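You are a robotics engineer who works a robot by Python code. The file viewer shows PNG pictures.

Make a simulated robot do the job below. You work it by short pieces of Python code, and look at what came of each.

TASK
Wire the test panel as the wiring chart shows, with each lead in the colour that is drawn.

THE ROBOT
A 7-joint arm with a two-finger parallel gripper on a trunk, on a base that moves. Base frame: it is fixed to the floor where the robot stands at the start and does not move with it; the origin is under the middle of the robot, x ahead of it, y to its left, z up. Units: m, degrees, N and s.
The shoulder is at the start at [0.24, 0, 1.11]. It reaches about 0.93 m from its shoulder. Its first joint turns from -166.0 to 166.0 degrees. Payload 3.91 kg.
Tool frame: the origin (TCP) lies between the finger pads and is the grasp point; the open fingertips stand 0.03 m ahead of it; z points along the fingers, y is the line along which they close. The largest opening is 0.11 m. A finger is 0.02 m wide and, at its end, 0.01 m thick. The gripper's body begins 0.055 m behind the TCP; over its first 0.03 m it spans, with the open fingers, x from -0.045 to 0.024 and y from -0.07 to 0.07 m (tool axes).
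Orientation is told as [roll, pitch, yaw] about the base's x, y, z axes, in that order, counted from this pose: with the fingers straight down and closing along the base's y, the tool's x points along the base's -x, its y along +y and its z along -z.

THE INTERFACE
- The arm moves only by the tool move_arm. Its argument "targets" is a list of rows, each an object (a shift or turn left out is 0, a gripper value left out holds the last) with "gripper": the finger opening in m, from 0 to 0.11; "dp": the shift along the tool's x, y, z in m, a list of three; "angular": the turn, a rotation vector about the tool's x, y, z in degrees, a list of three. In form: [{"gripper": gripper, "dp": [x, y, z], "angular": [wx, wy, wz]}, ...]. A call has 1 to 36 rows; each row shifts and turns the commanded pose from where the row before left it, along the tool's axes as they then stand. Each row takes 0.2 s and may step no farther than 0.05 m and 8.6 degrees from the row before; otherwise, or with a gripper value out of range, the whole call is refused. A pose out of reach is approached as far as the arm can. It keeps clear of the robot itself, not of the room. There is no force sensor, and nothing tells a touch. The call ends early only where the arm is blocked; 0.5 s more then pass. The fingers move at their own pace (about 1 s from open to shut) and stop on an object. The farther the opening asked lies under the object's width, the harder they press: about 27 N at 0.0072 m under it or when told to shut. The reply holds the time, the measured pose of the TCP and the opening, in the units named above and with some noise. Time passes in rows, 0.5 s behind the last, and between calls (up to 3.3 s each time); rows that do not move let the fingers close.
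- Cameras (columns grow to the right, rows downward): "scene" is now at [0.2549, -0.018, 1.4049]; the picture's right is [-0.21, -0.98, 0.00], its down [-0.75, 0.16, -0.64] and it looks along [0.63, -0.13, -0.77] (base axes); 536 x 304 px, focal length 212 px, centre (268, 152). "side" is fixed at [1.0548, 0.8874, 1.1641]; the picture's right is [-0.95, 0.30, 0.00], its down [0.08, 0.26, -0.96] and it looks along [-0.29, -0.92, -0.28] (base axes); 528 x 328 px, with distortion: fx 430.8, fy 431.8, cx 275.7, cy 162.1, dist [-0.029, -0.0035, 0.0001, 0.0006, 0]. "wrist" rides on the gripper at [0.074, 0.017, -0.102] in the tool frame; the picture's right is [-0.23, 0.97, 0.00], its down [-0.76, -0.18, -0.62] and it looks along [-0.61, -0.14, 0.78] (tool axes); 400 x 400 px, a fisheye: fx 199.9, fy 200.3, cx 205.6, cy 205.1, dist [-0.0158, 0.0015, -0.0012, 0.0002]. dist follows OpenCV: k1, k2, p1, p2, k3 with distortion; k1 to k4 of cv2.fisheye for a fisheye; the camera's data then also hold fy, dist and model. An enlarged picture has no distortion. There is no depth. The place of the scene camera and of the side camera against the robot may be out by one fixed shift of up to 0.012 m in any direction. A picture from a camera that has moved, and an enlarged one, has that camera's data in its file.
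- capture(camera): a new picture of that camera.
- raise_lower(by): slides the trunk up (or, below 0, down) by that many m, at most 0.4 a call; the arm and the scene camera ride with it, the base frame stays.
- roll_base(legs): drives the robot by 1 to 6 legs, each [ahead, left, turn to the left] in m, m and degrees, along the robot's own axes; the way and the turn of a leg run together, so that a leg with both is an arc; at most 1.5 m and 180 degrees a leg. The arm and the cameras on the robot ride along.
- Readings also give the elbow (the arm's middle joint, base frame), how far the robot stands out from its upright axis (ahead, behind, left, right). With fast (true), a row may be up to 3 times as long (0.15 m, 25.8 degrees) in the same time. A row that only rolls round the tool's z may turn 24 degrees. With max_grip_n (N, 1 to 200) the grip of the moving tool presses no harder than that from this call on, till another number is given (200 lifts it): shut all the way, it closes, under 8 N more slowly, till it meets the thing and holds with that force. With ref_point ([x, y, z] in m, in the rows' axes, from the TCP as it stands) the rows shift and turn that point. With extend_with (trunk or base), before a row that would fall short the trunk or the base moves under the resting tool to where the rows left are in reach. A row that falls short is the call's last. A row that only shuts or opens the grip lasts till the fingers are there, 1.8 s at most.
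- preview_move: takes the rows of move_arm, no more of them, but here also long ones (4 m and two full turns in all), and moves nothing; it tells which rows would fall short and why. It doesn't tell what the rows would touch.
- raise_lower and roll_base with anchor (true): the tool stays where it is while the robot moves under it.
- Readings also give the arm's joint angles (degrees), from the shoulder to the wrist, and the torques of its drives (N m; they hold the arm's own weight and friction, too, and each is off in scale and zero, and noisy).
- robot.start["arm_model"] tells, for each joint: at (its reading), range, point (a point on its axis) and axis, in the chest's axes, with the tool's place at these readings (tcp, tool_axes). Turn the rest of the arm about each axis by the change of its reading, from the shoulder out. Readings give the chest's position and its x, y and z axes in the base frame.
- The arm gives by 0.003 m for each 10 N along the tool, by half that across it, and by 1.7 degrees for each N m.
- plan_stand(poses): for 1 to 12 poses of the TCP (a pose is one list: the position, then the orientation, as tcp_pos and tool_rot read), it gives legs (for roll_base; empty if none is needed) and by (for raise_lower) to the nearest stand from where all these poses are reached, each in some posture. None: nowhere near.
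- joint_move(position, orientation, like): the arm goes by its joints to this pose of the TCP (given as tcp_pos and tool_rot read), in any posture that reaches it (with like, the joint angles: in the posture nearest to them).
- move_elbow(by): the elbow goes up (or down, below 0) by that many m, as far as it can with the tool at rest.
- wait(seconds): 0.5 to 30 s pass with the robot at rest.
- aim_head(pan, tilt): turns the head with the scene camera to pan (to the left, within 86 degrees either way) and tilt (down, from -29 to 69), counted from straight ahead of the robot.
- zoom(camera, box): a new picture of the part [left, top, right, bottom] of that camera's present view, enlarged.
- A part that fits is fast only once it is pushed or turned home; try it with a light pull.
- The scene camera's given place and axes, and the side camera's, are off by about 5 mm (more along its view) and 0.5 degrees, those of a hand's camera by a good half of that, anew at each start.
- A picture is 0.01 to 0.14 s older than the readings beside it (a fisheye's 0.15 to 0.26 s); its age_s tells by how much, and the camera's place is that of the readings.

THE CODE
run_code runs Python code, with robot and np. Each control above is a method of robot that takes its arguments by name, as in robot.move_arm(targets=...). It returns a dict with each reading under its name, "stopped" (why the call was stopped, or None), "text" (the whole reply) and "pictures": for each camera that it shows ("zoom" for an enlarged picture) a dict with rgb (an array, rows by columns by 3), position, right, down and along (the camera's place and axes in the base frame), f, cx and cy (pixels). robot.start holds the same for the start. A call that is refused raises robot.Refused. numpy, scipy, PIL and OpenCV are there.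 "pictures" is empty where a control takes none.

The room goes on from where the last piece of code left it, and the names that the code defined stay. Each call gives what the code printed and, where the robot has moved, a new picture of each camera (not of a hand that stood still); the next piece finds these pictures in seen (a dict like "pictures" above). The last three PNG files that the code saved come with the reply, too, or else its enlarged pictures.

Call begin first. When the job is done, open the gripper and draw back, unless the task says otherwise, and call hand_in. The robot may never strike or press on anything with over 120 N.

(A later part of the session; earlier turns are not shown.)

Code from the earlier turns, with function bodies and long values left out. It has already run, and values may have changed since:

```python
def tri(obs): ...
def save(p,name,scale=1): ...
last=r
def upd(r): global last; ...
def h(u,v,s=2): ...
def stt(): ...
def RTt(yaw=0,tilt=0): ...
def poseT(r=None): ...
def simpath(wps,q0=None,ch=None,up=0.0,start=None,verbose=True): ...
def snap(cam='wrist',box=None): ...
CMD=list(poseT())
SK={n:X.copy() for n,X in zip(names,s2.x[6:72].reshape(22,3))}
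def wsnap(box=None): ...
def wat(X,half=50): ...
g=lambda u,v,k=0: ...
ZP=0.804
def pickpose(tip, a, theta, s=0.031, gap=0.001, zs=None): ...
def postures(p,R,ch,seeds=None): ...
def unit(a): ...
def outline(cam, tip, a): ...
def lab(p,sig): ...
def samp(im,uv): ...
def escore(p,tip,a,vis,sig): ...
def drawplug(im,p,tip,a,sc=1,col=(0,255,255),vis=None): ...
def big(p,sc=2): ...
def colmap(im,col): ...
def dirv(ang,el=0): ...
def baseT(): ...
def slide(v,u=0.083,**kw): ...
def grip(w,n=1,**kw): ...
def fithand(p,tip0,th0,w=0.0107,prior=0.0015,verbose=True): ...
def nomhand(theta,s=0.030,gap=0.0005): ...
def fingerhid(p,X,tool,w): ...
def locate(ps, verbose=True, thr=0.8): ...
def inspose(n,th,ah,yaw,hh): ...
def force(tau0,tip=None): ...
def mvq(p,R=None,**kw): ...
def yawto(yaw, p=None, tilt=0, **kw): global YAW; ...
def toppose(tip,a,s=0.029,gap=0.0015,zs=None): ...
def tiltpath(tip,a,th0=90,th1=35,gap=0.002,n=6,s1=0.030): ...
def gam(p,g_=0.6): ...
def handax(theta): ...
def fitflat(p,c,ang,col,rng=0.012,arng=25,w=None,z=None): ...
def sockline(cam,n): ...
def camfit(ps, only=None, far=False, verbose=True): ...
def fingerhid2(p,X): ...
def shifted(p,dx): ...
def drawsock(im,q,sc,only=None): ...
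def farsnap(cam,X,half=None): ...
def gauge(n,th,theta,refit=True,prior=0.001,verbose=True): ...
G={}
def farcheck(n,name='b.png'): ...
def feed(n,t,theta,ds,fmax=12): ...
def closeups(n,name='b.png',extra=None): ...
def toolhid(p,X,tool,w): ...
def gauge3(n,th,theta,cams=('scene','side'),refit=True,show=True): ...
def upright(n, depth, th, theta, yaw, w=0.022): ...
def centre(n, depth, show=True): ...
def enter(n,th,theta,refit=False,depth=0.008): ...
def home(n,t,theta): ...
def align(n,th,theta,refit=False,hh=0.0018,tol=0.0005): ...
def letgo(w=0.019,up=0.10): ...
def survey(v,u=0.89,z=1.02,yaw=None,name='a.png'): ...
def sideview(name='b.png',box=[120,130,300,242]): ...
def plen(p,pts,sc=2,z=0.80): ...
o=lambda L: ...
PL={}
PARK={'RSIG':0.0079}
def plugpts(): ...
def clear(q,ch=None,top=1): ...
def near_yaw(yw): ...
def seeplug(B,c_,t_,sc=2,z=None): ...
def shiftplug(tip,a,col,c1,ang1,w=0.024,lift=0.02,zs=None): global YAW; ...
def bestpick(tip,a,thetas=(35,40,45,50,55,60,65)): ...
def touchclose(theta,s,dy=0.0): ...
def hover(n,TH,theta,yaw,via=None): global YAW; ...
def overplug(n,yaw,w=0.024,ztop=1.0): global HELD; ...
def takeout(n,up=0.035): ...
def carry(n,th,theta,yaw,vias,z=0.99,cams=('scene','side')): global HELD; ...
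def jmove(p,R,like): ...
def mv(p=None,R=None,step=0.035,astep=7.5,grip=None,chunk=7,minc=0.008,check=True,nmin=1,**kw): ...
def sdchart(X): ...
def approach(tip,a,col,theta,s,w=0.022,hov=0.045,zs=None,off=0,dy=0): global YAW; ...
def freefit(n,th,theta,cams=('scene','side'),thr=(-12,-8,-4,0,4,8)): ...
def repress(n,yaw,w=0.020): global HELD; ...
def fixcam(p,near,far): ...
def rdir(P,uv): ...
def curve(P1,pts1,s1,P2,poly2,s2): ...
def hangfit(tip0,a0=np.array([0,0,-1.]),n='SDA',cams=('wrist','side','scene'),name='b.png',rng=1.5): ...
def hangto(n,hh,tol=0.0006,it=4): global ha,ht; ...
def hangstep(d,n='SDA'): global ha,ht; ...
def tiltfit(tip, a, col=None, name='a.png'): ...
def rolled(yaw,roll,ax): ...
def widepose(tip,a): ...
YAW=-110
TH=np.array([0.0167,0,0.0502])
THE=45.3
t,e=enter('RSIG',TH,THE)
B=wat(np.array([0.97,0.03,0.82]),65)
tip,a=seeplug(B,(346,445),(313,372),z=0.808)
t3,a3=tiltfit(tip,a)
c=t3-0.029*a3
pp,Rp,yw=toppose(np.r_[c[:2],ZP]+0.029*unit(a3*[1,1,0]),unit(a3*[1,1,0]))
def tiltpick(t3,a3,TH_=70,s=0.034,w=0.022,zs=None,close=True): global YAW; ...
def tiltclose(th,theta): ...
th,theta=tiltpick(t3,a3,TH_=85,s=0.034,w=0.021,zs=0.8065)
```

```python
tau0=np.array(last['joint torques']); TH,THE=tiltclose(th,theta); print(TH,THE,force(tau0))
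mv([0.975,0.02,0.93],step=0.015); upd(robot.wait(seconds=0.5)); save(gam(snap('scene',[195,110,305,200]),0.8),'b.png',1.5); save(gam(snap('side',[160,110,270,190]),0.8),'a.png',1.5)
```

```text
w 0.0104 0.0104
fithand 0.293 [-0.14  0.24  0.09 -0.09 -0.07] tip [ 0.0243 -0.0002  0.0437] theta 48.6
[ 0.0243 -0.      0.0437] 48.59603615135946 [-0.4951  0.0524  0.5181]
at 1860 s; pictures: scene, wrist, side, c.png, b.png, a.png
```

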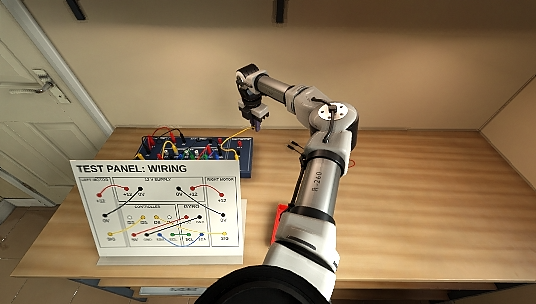

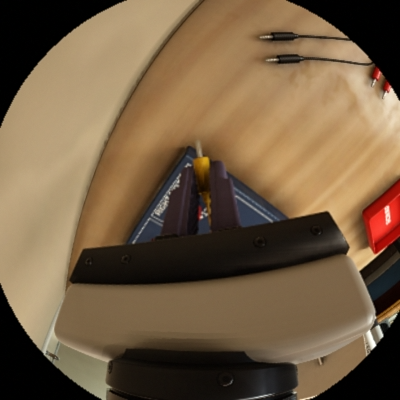

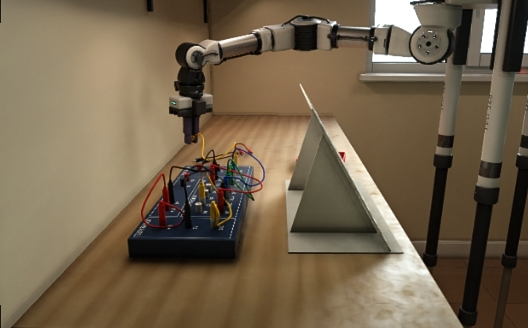

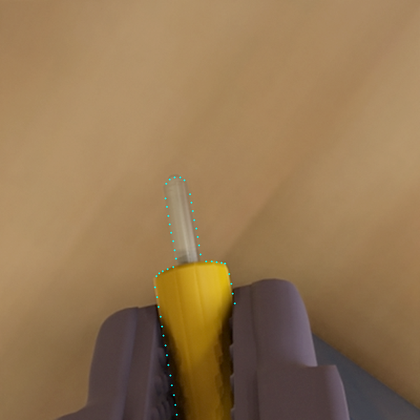

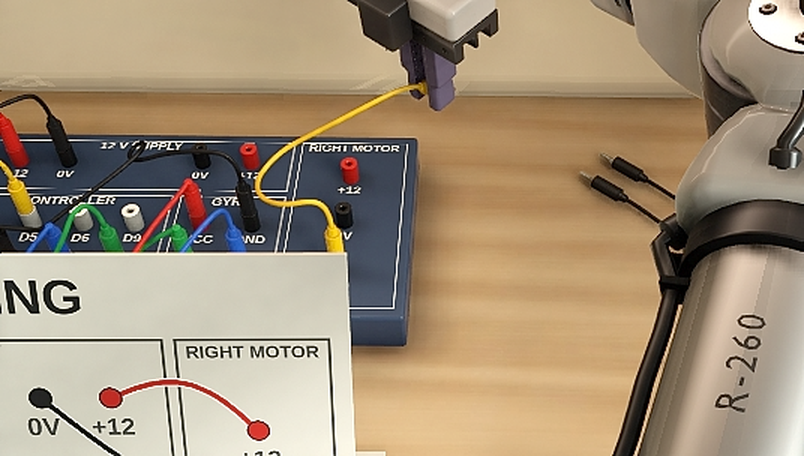

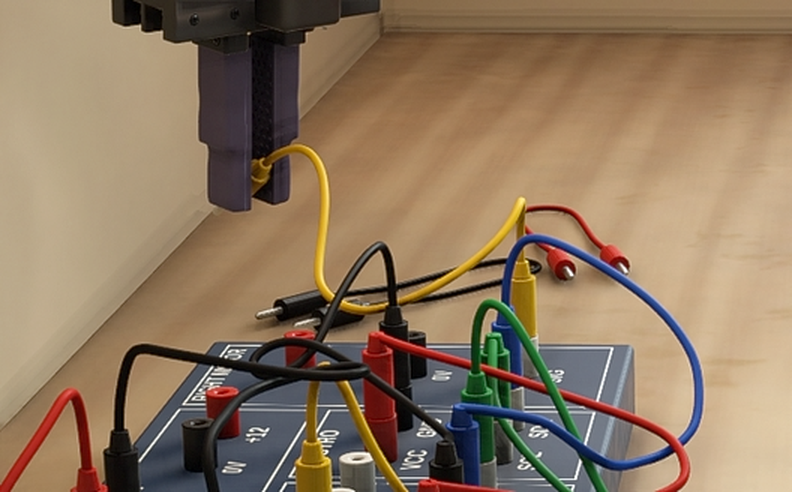

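```python
hover('R12',TH,THE,-270,via=[0.95,0.03,0.97])
e,t,a,im=gauge3('R12',TH,THE,refit=False,cams=('scene',))
print('3-view tip in hand',G['Rt'].T@(G['tipw']-G['Pt']),'theta %.1f'%np.degrees(np.arcsin((G['Rt'].T@G['axw'])[0])))
```

```text
t 1864.3 T tcp [0.9392 0.0653 0.9138] z [ 0.001  0.749 -0.663] x [ 0.003 -0.663 -0.749] w 0.0104 q [41.5, 74.8, -86.5, 70.0, -60.1, 67.9, 107.9] elb [ 0.606 -0.227  1.071] wr [ 0.939 -0.088  1.049]
[(0.063, 'plugs', 'body'), (0.076, 'wall', 'body')]
tip-socket mm [-2.6 -3.1  9.9] axis [ 0.001 -0.002 -1.   ] camfix [-1.  -1.6 -1.1] 0.38
  3-view [-2.6 -2.4  9.6] axis [ 0.001  0.025 -1.   ] bias [ 0.   0.7 -0.4 -0.8] [('scene', 15)]
3-view tip in hand [ 0.0241 -0.      0.0445] theta 47.1
at 1865 s; pictures: scene, wrist, side, b.png
```

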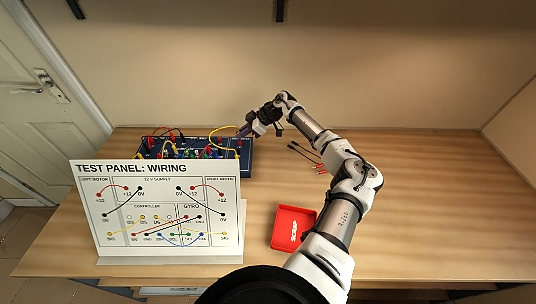

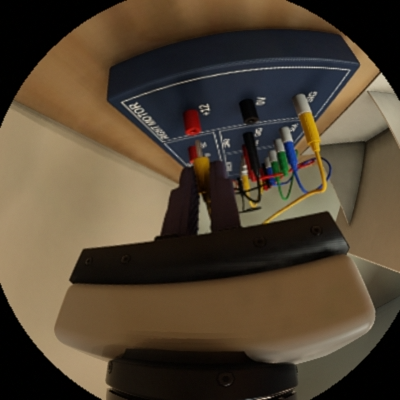

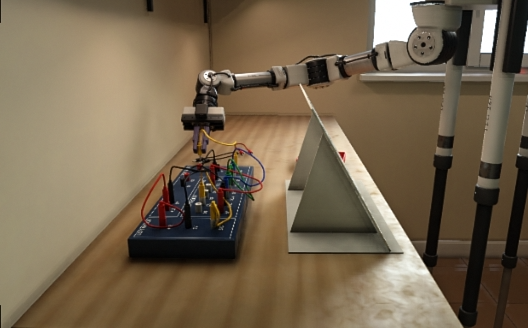

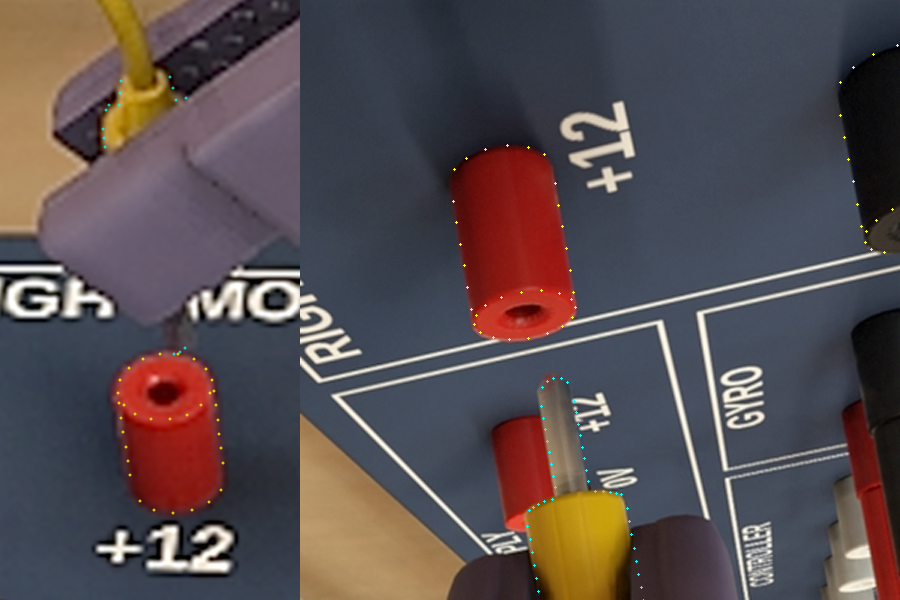

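```python
TH=np.array([0.0241,0,0.0444]); THE=48.2; t,e=enter('R12',TH,THE); PARK['R12']=-e[2]; print(PARK)
letgo(0.024,0.12)
yawto(-200,[0.85,0.14,1.05]); upd(robot.wait(seconds=0.5)); B=wat(np.array([0.90,0.14,0.90]),55); A1=gam(big(B,1.6),0.75)
yawto(-180,[0.83,0.29,1.04]); upd(robot.wait(seconds=0.5)); print(clear(last['joint angles'],top=2)); B=wat(np.array([0.90,0.28,0.89]),50); save(np.hstack([A1,gam(big(B,1.6),0.75)]),'b.png'); save(gam(snap('side',[160,115,270,205]),0.75),'c.png',1.5)
```

```text
tip-socket mm [-2.6 -2.5  9.7] axis [ 0.001  0.005 -1.   ] camfix [-1.1 -1.6 -1.1] 0.38
tip-socket mm [-0.1 -0.2  2.2] axis [ 0.002  0.005 -1.   ] camfix [-0.8 -2.  -2.5] 0.38
enter  1:[-0.  0.  1.] 3:[1. 2. 2.] 5:[2. 4. 2.]
tip-socket mm [-0.2  1.2 -4.8] axis [ 0.005  0.013 -1.   ] camfix [-1.4 -1.9 -1.1] 0.38
tip-socket mm [-0.2  1.4 -6.2] axis [ 0.004  0.012 -1.   ] camfix [-0.5 -2.5 -1.3] 0.39
tip-socket mm [-0.1  1.2 -8.2] axis [ 0.004  0.011 -1.   ] camfix [-0.2 -2.8 -2.3] 0.38
{'R12': np.float64(0.008230515927533544)}
0.0244
[(0.078, 'shelf', 'wrist'), (0.101, 'chart', 'body')]
at 1880 s; pictures: scene, wrist, side, a.png, b.png, c.png
```

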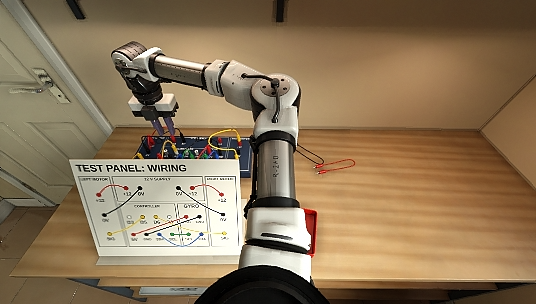

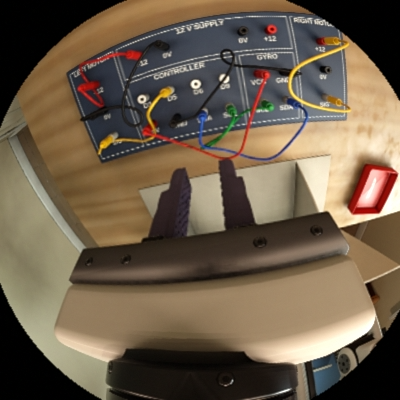

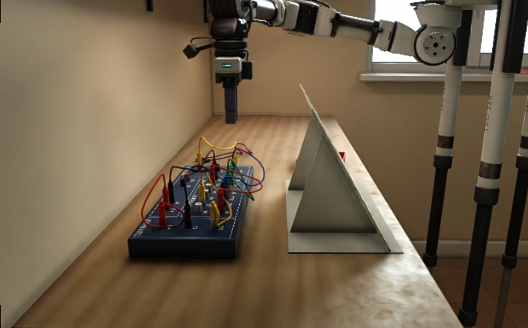

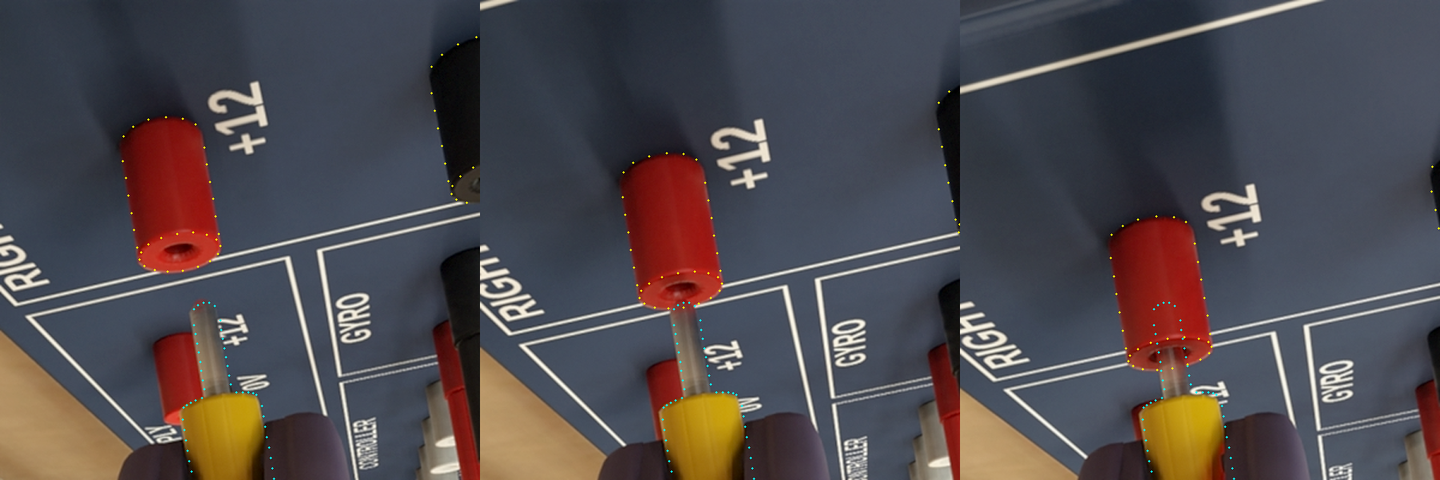

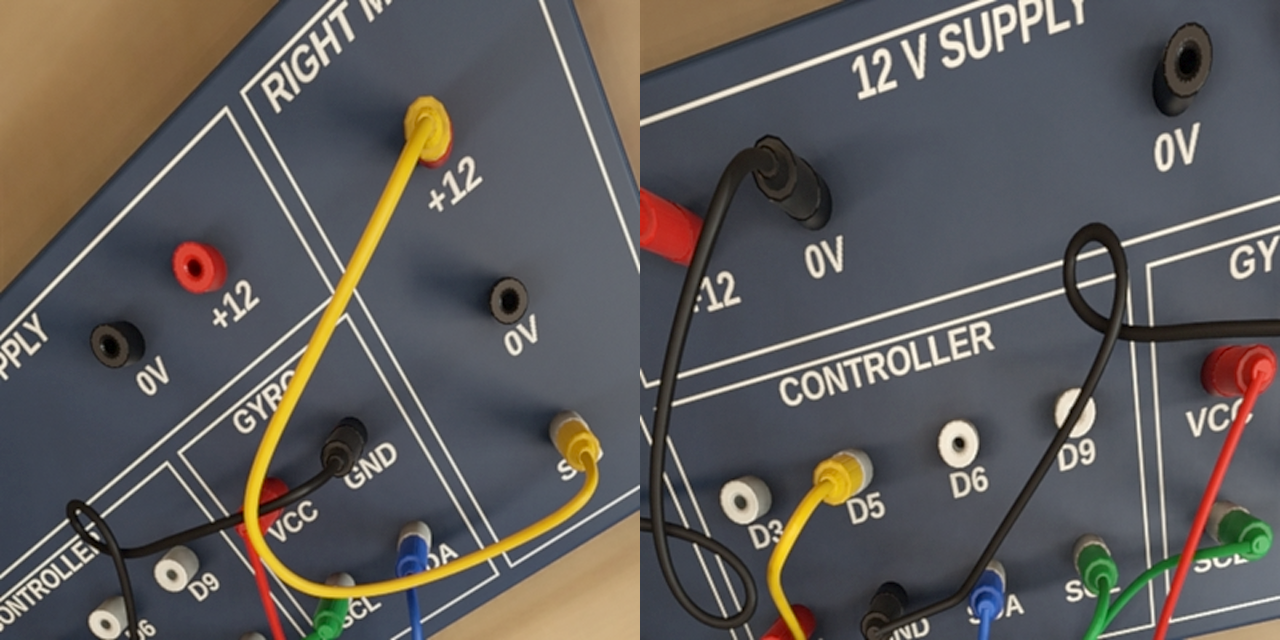

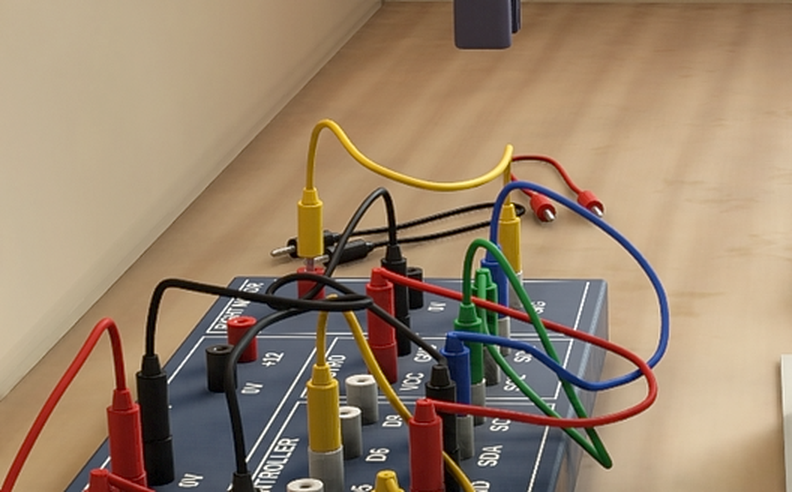

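```python
mv([0.90,0.14,1.04]); overplug('R12',-235); stt(); print(clear(last['joint angles'],top=2))
th,THE=takeout('R12')
carry('D6',th,THE,-118,[(-230,[0.938,0.09,0.99]),(-190,[0.92,0.17,0.995]),(-145,[0.90,0.24,0.98]),(-122,[0.89,0.272,0.965])],z=0.95,cams=('side',))
save(gam(snap('side',[160,115,270,205]),0.75),'a.png',1.5)
```

```text
tip-socket mm [-2.5 -4.2 20.5] axis [-0.001  0.    -1.   ] camfix [-0.1 -2.1 -0.2] 0.43
tip-socket mm [-0.5  1.8 -6.8] axis [-0.002 -0.    -1.   ] camfix [-0.5 -2.  -1. ] 0.43
tip-socket mm [ 0.5 -0.4 -8.5] axis [-0.001 -0.002 -1.   ] camfix [-0.1 -1.8 -0.4] 0.43
t 1888.4 T tcp [0.942  0.0842 0.9015] z [-0.003 -0.002 -1.   ] x [ 0.579 -0.815  0.   ] w 0.0244 q [24.3, 90.9, -100.8, 69.6, -85.3, 80.4, 99.2] elb [ 0.664 -0.139  1.164] wr [0.943 0.085 1.105]
[(0.042, 'plugs', 'body'), (0.071, 'wall', 'body')]
0.0108 0.0108
tip-socket mm [ 0.3 -0.4 -8.5] axis [-0.002 -0.002 -1.   ] camfix [-0.1 -1.7 -0.4] 0.43
pull  [-1. -2. -3.] [ 1. -0. -0.] [ 1.  1. -1.] [ 1.  1. -0.] [ 1.  1. -1.]
fithand 0.284 [-1.77 -1.06  1.58  0.07  0.03] tip [0.     0.0001 0.0519] theta 3.2
from socket [-0.0005  0.      0.0537] -> tip [-0.0002  0.      0.0523] theta 3.2
pose err mm [-5.7 -3.5  0.7] deg [-0.22  0.01  0.2 ]
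t 1903.1 T tcp [0.8854 0.2893 0.9186] z [-0.021 -0.05  -0.999] x [ 0.466  0.883 -0.054] w 0.0108 q [-5.8, 106.7, -128.1, 61.9, -55.5, 70.4, -7.6] elb [0.668 0.038 1.245] wr [0.892 0.3   1.123]
[(0.044, 'plugs', 'body'), (0.075, 'plugs', 'cam')]
tip-socket mm [-5.1 -1.2 10.2] axis [ 0.004 -0.005 -1.   ] camfix [-0.5 -0.3 -0.8] 0.42
  3-view [-5.3 -1.3  9.9] axis [ 0.011  0.008 -1.   ] bias [-0.2 -0.2 -0.3  0.4] [('side', 51)]
3-view tip in hand [-0.0004 -0.0001  0.0527] theta 4.0
at 1904 s; pictures: scene, wrist, side, c.png, b.png, a.png
```

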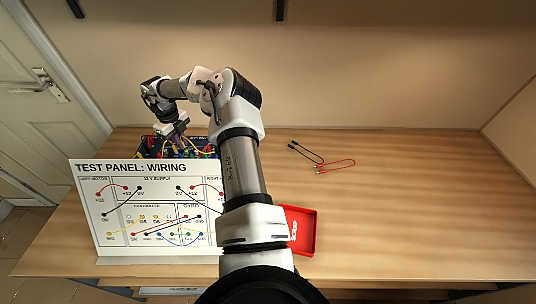

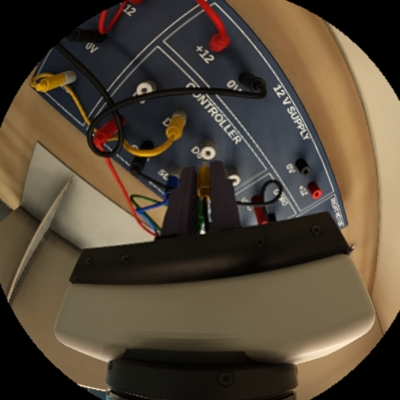

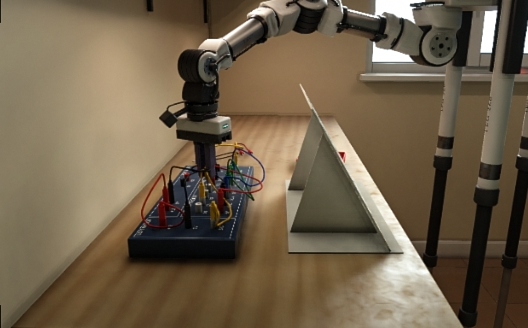

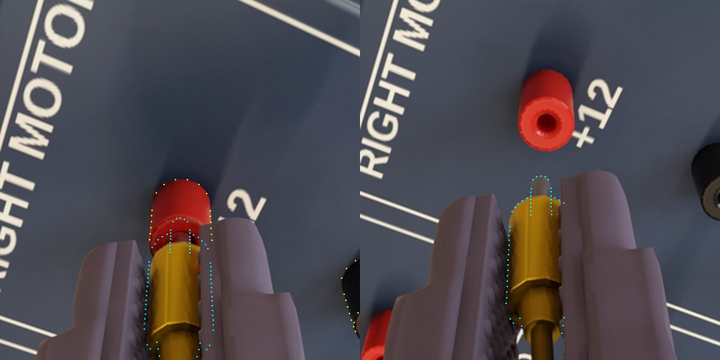

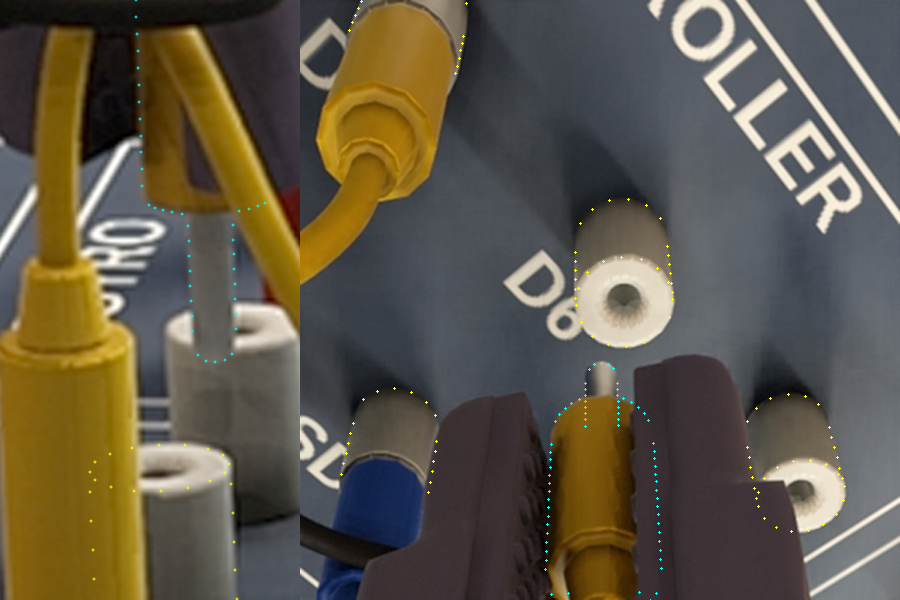

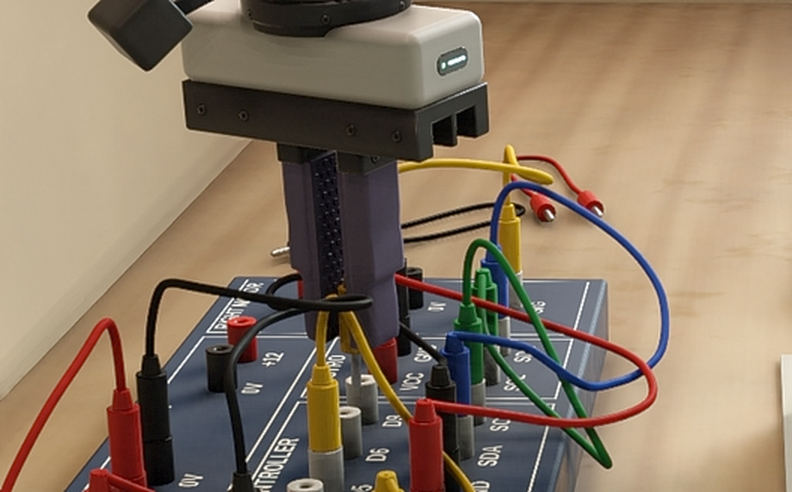

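```python
th=np.array([-0.0003,0,0.0526]); THE=3.4
t,e=enter('D6',th,THE); e=home('D6',t,THE)
letgo(0.022,0.11); upd(robot.wait(seconds=0.5))
save(gam(snap('side',[160,115,270,215]),0.75),'c.png',1.5)
yawto(-180,[0.85,0.17,1.05]); upd(robot.wait(seconds=0.5)); B=wat(np.array([0.89,0.19,0.88]),70); save(gam(big(B,2),0.75),'b.png')
```

```text
tip-socket mm [-5.2 -1.3 10.2] axis [ 0.006 -0.001 -1.   ] camfix [-0.6 -0.3 -0.6] 0.42
tip-socket mm [1.6 0.7 1. ] axis [ 0.009 -0.001 -1.   ] camfix [-0.9  0.8 -0.4] 0.41
tip-socket mm [ 0.8 -1.8  3.7] axis [ 0.006 -0.002 -1.   ] camfix [-0.5  1.1 -1.6] 0.44
tip-socket mm [-0.1  0.3  0.7] axis [ 0.007 -0.003 -1.   ] camfix [ 0.   0.5 -1.9] 0.42
enter  1:[-1. -1.  1.] 3:[-0. -2.  3.] 5:[-0. -2.  3.]
tip-socket mm [ 0.2 -0.  -4.2] axis [ 0.007 -0.002 -1.   ] camfix [ 0.6  0.6 -1.7] 0.40
tip-socket mm [ 0.2 -0.1 -6.8] axis [ 0.009  0.001 -1.   ] camfix [ 0.7  0.4 -2.8] 0.41
tip-socket mm [ 0.2 -0.  -8. ] axis [ 0.006 -0.003 -1.   ] camfix [-0.1  0.1 -1.4] 0.41
home  12:3 14:6 16:8 18:9 20:9 22:11 24:13 26:16
tip-socket mm [  0.2  -0.  -15.8] axis [ 0.008 -0.002 -1.   ] camfix [ 0.8 -0.1 -2. ] 0.43
tip-socket mm [  0.2  -0.  -15.9] axis [ 0.01 -0.   -1.  ] camfix [ 0.8 -0.  -2.1] 0.43
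light pull -2.0 N, moved -0.0 mm
tip-socket mm [  0.1  -0.1 -15.9] axis [ 0.007 -0.006 -1.   ] camfix [ 0.6  0.2 -0.6] 0.43
0.0216
at 1929 s; pictures: scene, wrist, side, a.png, c.png, b.png
```

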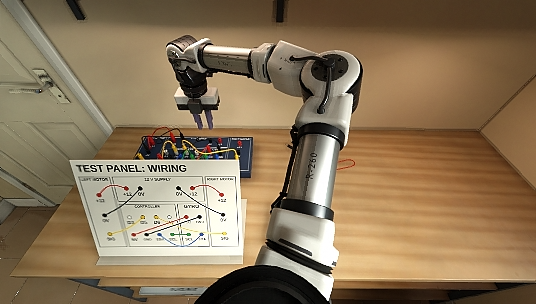

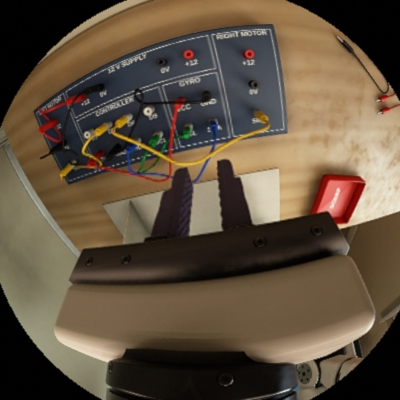

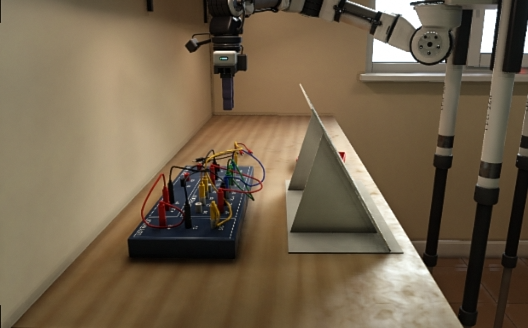

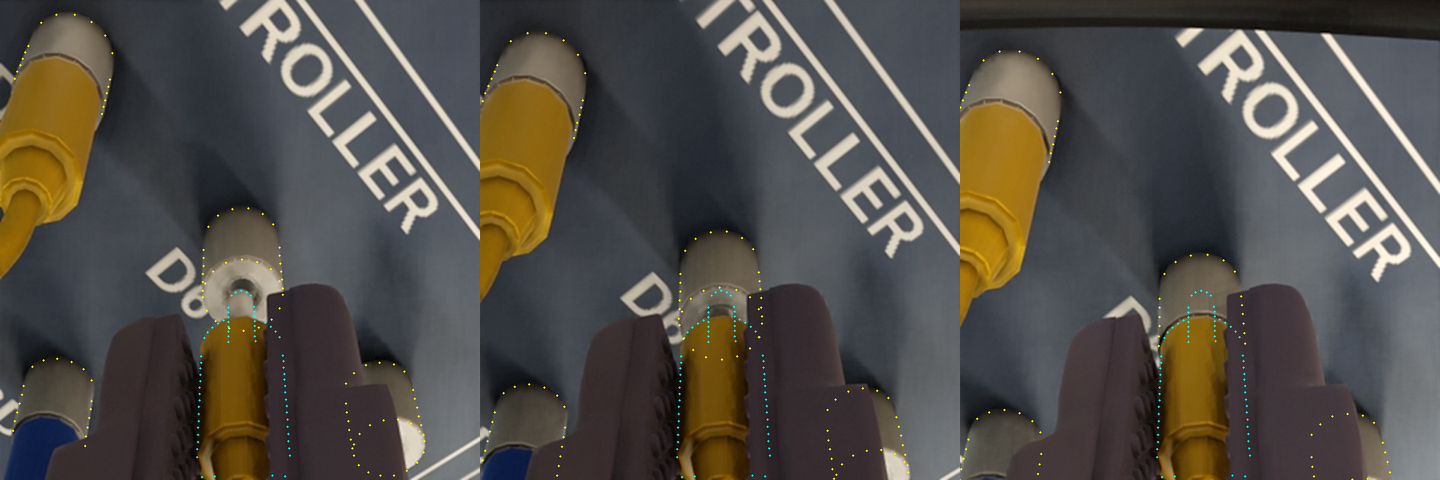

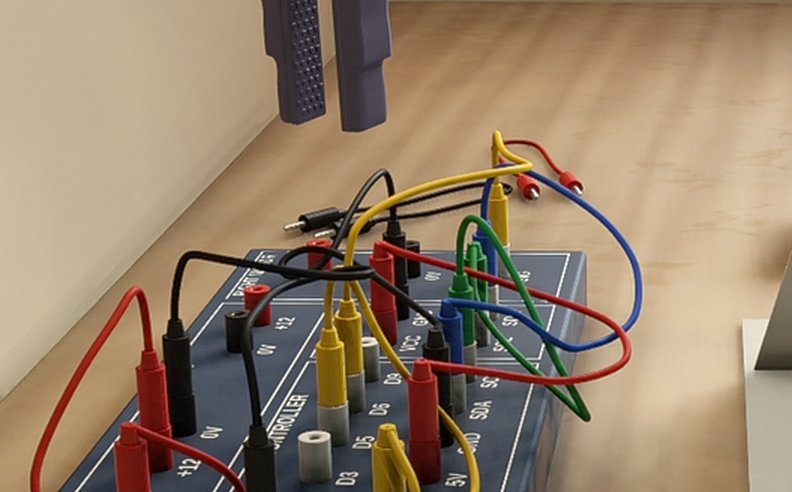

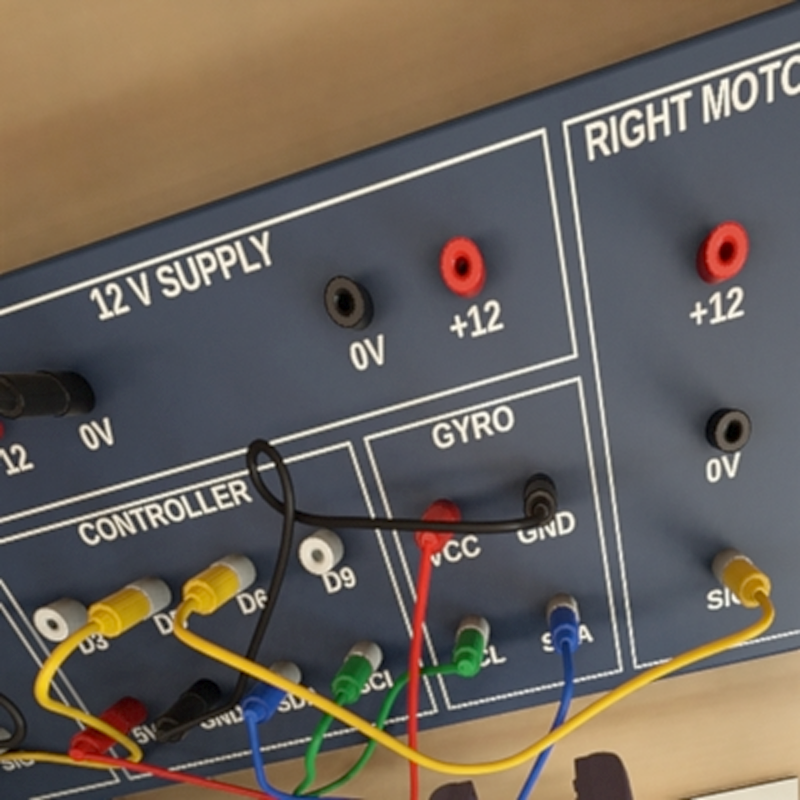

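```python
THE=45; S_=0.033; tip,a=PL['k1']; pp,Rp,yw=pickpose(tip,a,THE,s=S_)
yawto(-135,[0.90,-0.08,1.04],grip=0.02); mv(pp+[0,0,0.10],RTt(yw,-35)); stt(); upd(robot.wait(seconds=0.5))
B=wat(tip-0.04*a,60); tip,a=fitflat(B,tip-0.029*a,50,'k',w=last['width'],rng=0.008); save(gam(drawplug(big(B,1.5),B,tip,a,1.5),0.8),'b.png')
tip,a,ok=approach(tip,a,'k',THE,S_,0.02); assert ok
```

```text
t 1933.2 T tcp [ 0.9495 -0.1459  0.9261] z [ 0.369  0.438 -0.82 ] x [0.528 0.627 0.572] w 0.0196 q [61.4, 81.6, -90.6, 80.2, -77.9, 58.7, -37.1] elb [ 0.522 -0.317  1.113] wr [ 0.875 -0.235  1.094]
fitflat edge 0.35 tip [ 0.9823 -0.1052  0.804 ] ang 49.8
fitflat edge 0.35 tip [ 0.9818 -0.1061  0.804 ] ang 50.1
fitflat edge 0.36 tip [ 0.9835 -0.1057  0.804 ] ang 50.2
force [0.1 0.3 0.4] (array([-2.5, -1.7, -0.4]), array([ 0.15, -0.13,  0.27]))
fitflat edge 0.32 tip [ 0.9816 -0.1055  0.804 ] ang 50.3
grasp point off mm [ 0.4 -0.6  2.1] deg 0.1
at 1938 s; pictures: scene, wrist, side, b.png, a.png
```

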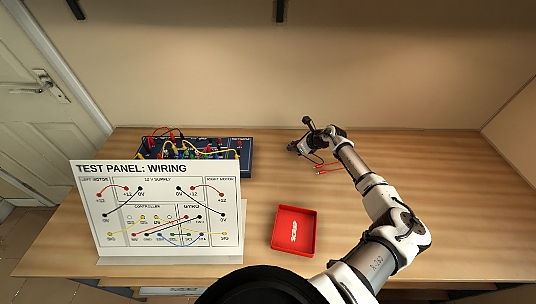

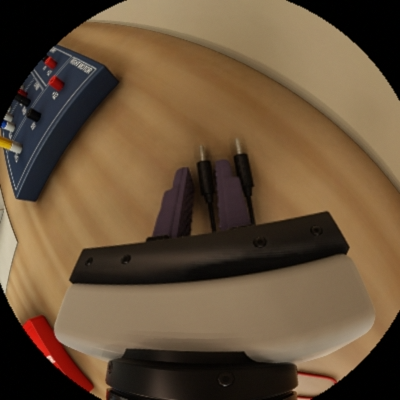

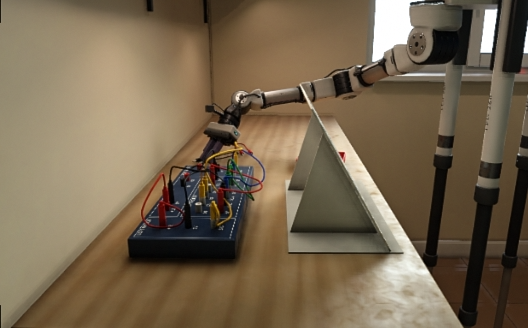

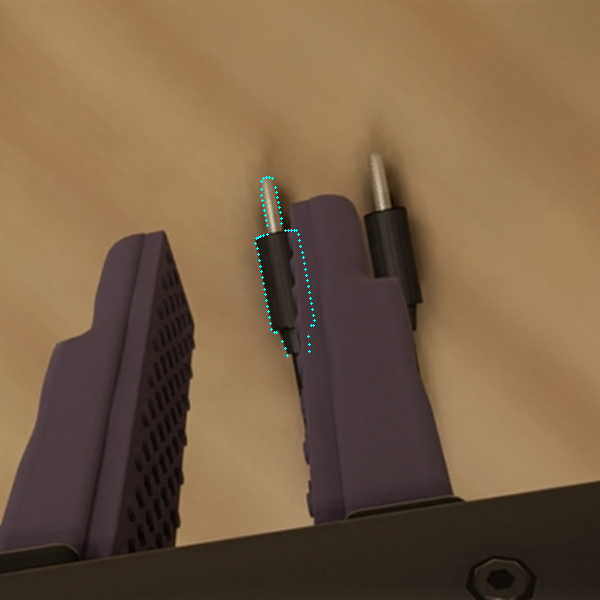

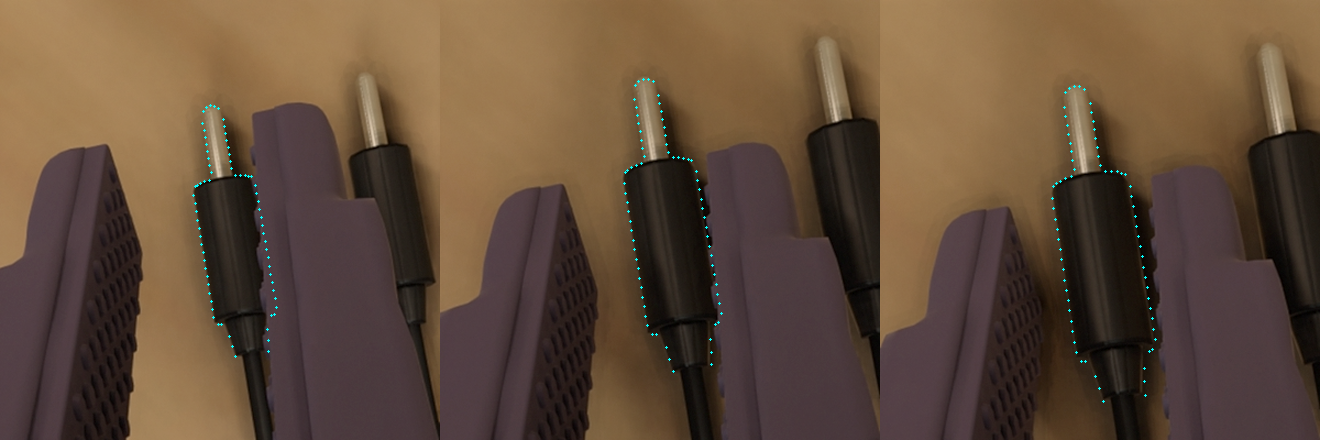

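```python
import inspect
TH=touchclose(THE,S_,G['dy']); stt()
```

```text
touch  0.6 0.6 2.7 w 0.0106 0.0106
fithand 0.335 [ 0.97 -0.77 -1.43  0.19  0.16] tip [0.0163 0.0003 0.0517] theta 42.1
fithand 0.385 [ 0.85 -0.64 -0.79  0.15  0.12] tip [0.0168 0.0003 0.0511] theta 43.4
w 0.0106
TH [0.0173 0.     0.0495] slide mm 0.1
t 1941.8 T tcp [ 0.9501 -0.1424  0.8765] z [ 0.453  0.546 -0.705] x [0.448 0.544 0.71 ] w 0.0106 q [64.0, 71.8, -89.8, 78.9, -76.6, 51.8, -47.2] elb [ 0.502 -0.314  1.054] wr [ 0.859 -0.253  1.021]
at 1942 s; pictures: scene, wrist, side, c.png
```

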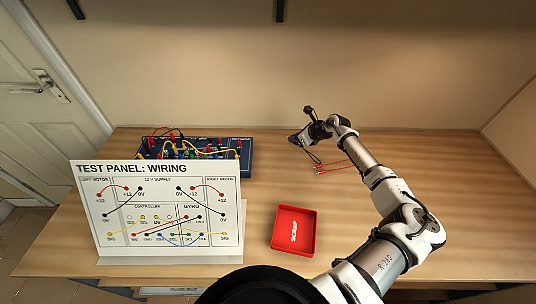

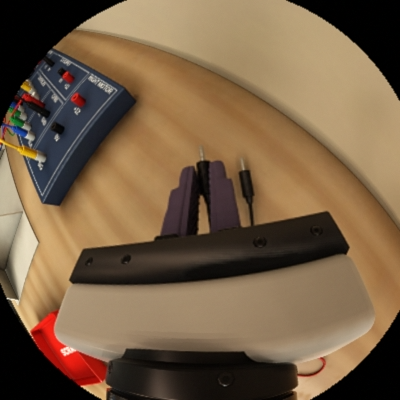

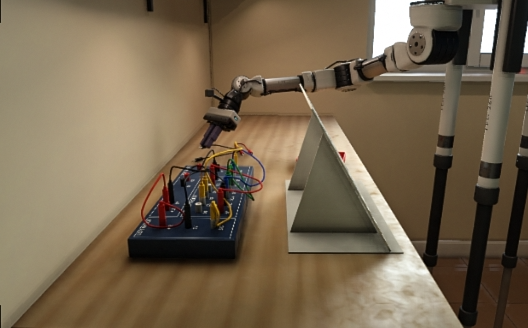

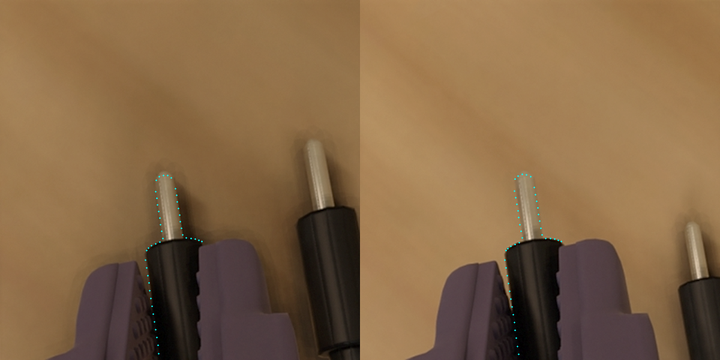

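```python
mv([0.93,-0.14,0.97],step=0.02); upd(robot.wait(seconds=0.6))
B=snap('scene',[270,110,380,200]); save(gam(big(B,1),0.8),'a.png'); stt(); print(TH,THE)
```

```text
t 1944.0 T tcp [ 0.9282 -0.1426  0.9667] z [ 0.454  0.547 -0.703] x [0.449 0.541 0.711] w 0.0106 q [68.4, 78.9, -86.4, 88.3, -74.5, 55.6, -39.2] elb [ 0.485 -0.339  1.098] wr [ 0.837 -0.254  1.111]
[0.0173 0.     0.0495] 45
at 1944 s; pictures: scene, wrist, side, a.png
```

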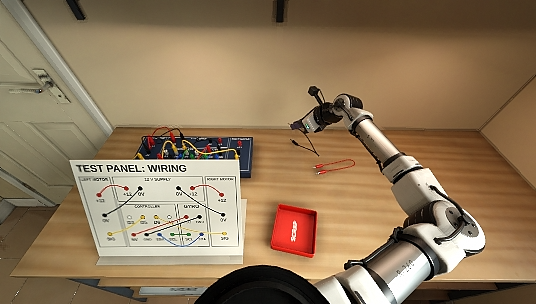

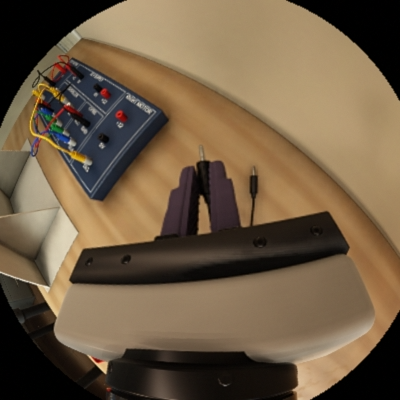

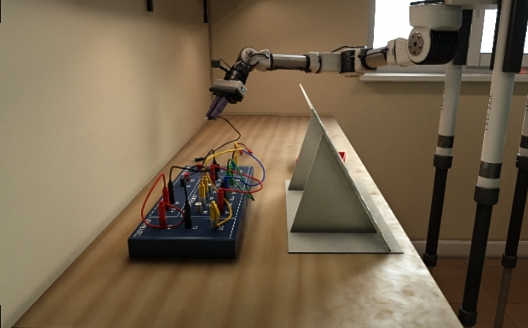

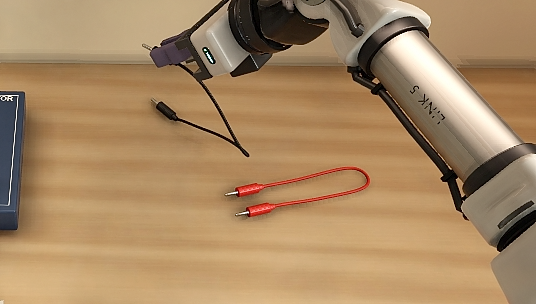

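```python
mv([0.87,-0.11,1.05],RTt(YAW,-15),step=0.025); stt()
mv([0.76,-0.13,1.10],RTt(YAW,0),step=0.025); upd(robot.wait(seconds=0.6)); stt(); print(clear(last['joint angles'],top=3))
B=snap('scene',[240,90,400,220]); S=snap('side',[150,20,350,200]); save(np.hstack([gam(B['rgb'],0.8)[:304],gam(S['rgb'],0.7)[:304]]),'a.png')
```

```text
t 1945.4 T tcp [ 0.8686 -0.1142  1.0495] z [ 0.169  0.198 -0.965] x [0.623 0.737 0.261] w 0.0106 q [63.1, 101.9, -88.7, 96.0, -73.7, 75.6, -17.6] elb [ 0.511 -0.32   1.239] wr [ 0.834 -0.154  1.247]
t 1948.3 T tcp [ 0.7584 -0.1333  1.0978] z [ 0.005  0.    -1.   ] x [0.644 0.765 0.003] w 0.0106 q [72.4, 108.6, -82.0, 110.3, -69.9, 90.5, -10.7] elb [ 0.458 -0.335  1.287] wr [ 0.757 -0.134  1.304]
[(0.055, 'shelf', 'wrist'), (0.141, 'chart', 'body'), (0.213, 'br2', 'cam')]
at 1949 s; pictures: scene, wrist, side, a.png
```

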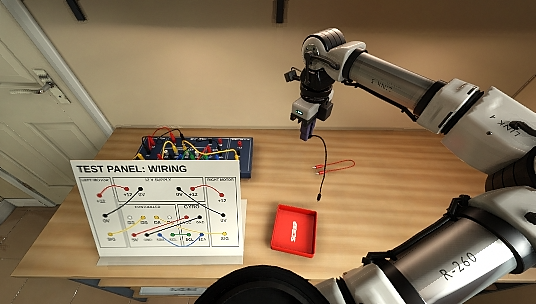

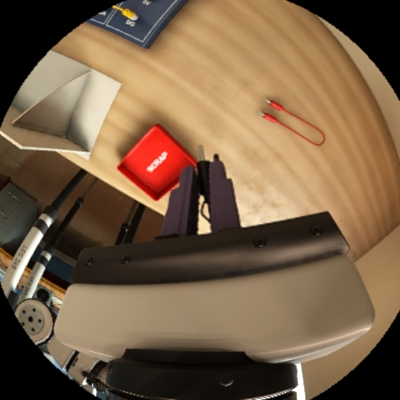

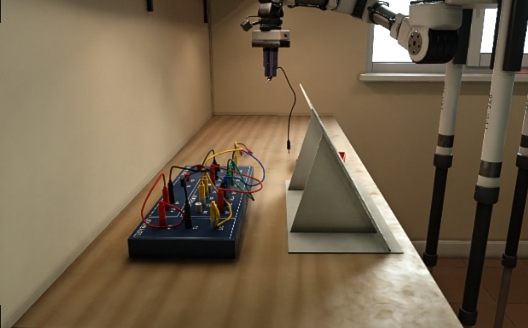

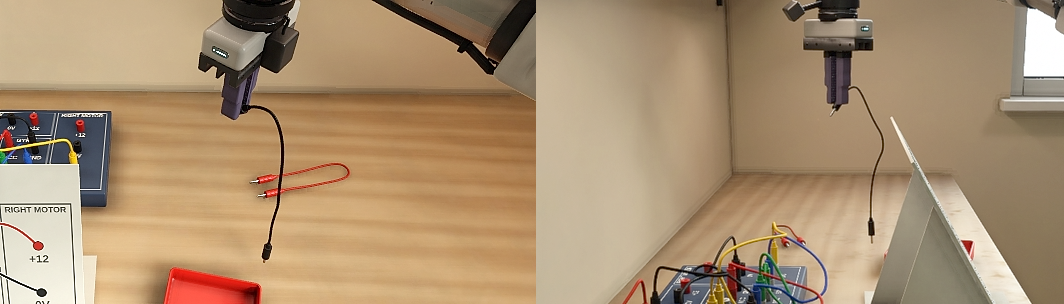

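```python
yawto(-270,[0.70,-0.21,1.17],step=0.025); stt()
mv([0.73,-0.17,1.16],RTt(-270,35),step=0.02); mv([0.79,-0.13,1.14],RTt(-270,45),step=0.02); upd(robot.wait(seconds=1.5)); stt(); print(clear(last['joint angles'],top=3))
B=snap('scene',[230,60,410,230]); S=snap('side',[170,10,350,200]); 
def pad(a,hh): return np.pad(a,((0,hh-a.shape[0]),(0,0),(0,0)))
def two(B,S,sc=1.5,name='a.png'):
    a,b=gam(big(B,sc),0.8),gam(big(S,sc),0.7); hh=max(a.shape[0],b.shape[0]); save(np.hstack([pad(a,hh),pad(b,hh)]),name); print(a.shape,b.shape)
two(B,S)
```

```text
t 1956.1 T tcp [ 0.6988 -0.2132  1.17  ] z [ 0.002 -0.002 -1.   ] x [ 0.003 -1.     0.002] w 0.0104 q [87.4, 112.1, -72.3, 110.0, -63.3, 97.7, 117.5] elb [ 0.37  -0.35   1.307] wr [ 0.699 -0.212  1.375]
t 1960.4 T tcp [ 0.7892 -0.1334  1.1384] z [ 0.001  0.705 -0.71 ] x [-0.002 -0.71  -0.705] w 0.0104 q [74.3, 91.5, -74.1, 93.3, -45.8, 88.2, 114.8] elb [ 0.451 -0.362  1.183] wr [ 0.79  -0.277  1.283]
[(0.051, 'shelf', 'wrist'), (0.216, 'br2', 'body'), (0.225, 'wall', 'body')]
(456, 804, 3) (492, 792, 3)
at 1961 s; pictures: scene, wrist, side, a.png
```

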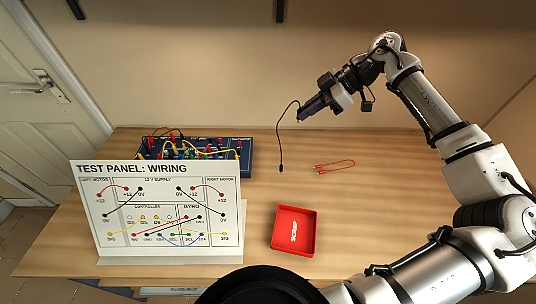

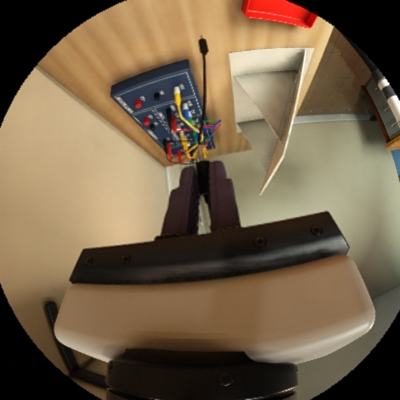

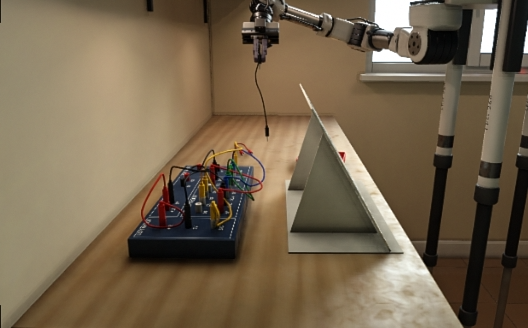

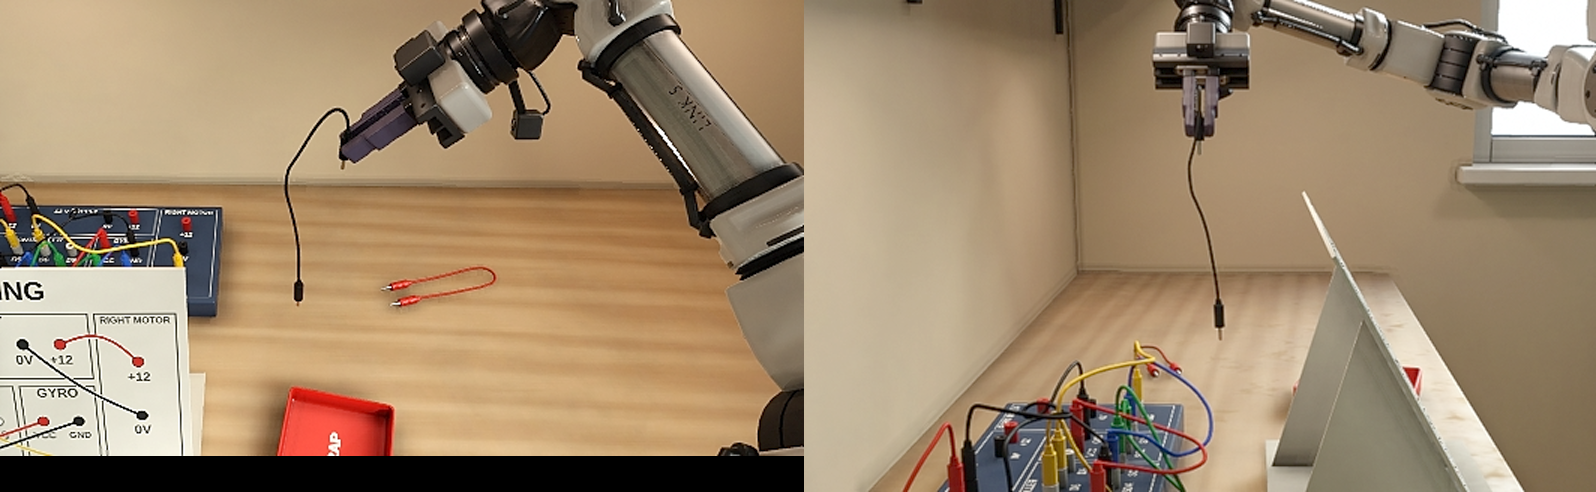

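```python
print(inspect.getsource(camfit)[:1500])
X,res=tri([(B,h(298,307,1.5)),(S,h(416,341,1.5))]); print(X,res, X-poseT()[0])
X2,res=tri([(B,h(343,169,1.5)),(S,h(1199-804,155,1.5))]); print(X2,res, poseT()[0]+poseT()[1]@TH)
print(SK)
```

```text
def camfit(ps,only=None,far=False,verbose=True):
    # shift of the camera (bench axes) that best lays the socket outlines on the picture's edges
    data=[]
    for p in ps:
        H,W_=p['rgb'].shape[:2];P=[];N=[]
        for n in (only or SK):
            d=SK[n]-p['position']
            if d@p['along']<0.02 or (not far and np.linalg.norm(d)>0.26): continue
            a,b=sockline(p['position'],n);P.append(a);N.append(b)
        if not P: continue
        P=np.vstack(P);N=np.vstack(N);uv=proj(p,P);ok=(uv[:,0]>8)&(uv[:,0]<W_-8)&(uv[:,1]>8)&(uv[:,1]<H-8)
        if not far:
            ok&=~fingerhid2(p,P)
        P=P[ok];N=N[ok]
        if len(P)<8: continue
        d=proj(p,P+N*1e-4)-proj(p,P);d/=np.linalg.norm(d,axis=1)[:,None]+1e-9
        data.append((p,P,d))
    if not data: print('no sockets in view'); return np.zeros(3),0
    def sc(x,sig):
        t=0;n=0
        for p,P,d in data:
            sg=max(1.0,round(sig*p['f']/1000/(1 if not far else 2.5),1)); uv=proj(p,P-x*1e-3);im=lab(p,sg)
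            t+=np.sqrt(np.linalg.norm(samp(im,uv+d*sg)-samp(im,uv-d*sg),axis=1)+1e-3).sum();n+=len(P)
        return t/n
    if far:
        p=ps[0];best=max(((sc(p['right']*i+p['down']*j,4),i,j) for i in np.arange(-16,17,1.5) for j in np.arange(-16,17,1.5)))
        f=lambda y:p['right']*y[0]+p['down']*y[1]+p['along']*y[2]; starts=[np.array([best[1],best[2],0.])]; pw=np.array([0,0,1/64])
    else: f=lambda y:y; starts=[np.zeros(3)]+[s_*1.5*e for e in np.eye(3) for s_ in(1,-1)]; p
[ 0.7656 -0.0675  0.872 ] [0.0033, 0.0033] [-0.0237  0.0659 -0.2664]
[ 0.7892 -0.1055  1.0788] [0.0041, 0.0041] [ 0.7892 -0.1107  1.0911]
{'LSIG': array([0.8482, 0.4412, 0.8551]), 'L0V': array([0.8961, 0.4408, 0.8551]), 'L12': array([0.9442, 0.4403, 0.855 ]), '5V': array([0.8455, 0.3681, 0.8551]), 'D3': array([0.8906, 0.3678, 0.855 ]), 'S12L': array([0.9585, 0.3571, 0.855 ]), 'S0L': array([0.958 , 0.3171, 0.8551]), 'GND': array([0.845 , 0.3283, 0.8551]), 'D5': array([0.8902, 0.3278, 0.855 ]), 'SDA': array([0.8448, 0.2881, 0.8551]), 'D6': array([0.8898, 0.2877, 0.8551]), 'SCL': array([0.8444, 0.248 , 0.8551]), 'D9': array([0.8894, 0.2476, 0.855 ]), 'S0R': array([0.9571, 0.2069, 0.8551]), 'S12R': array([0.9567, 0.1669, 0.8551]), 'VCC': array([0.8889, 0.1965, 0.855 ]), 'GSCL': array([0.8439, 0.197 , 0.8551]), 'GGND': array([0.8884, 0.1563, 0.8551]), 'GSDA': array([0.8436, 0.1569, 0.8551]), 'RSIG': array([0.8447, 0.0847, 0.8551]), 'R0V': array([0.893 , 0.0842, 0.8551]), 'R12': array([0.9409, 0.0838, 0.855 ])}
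at 1961 s; pictures: none, as the robot has not moved
```

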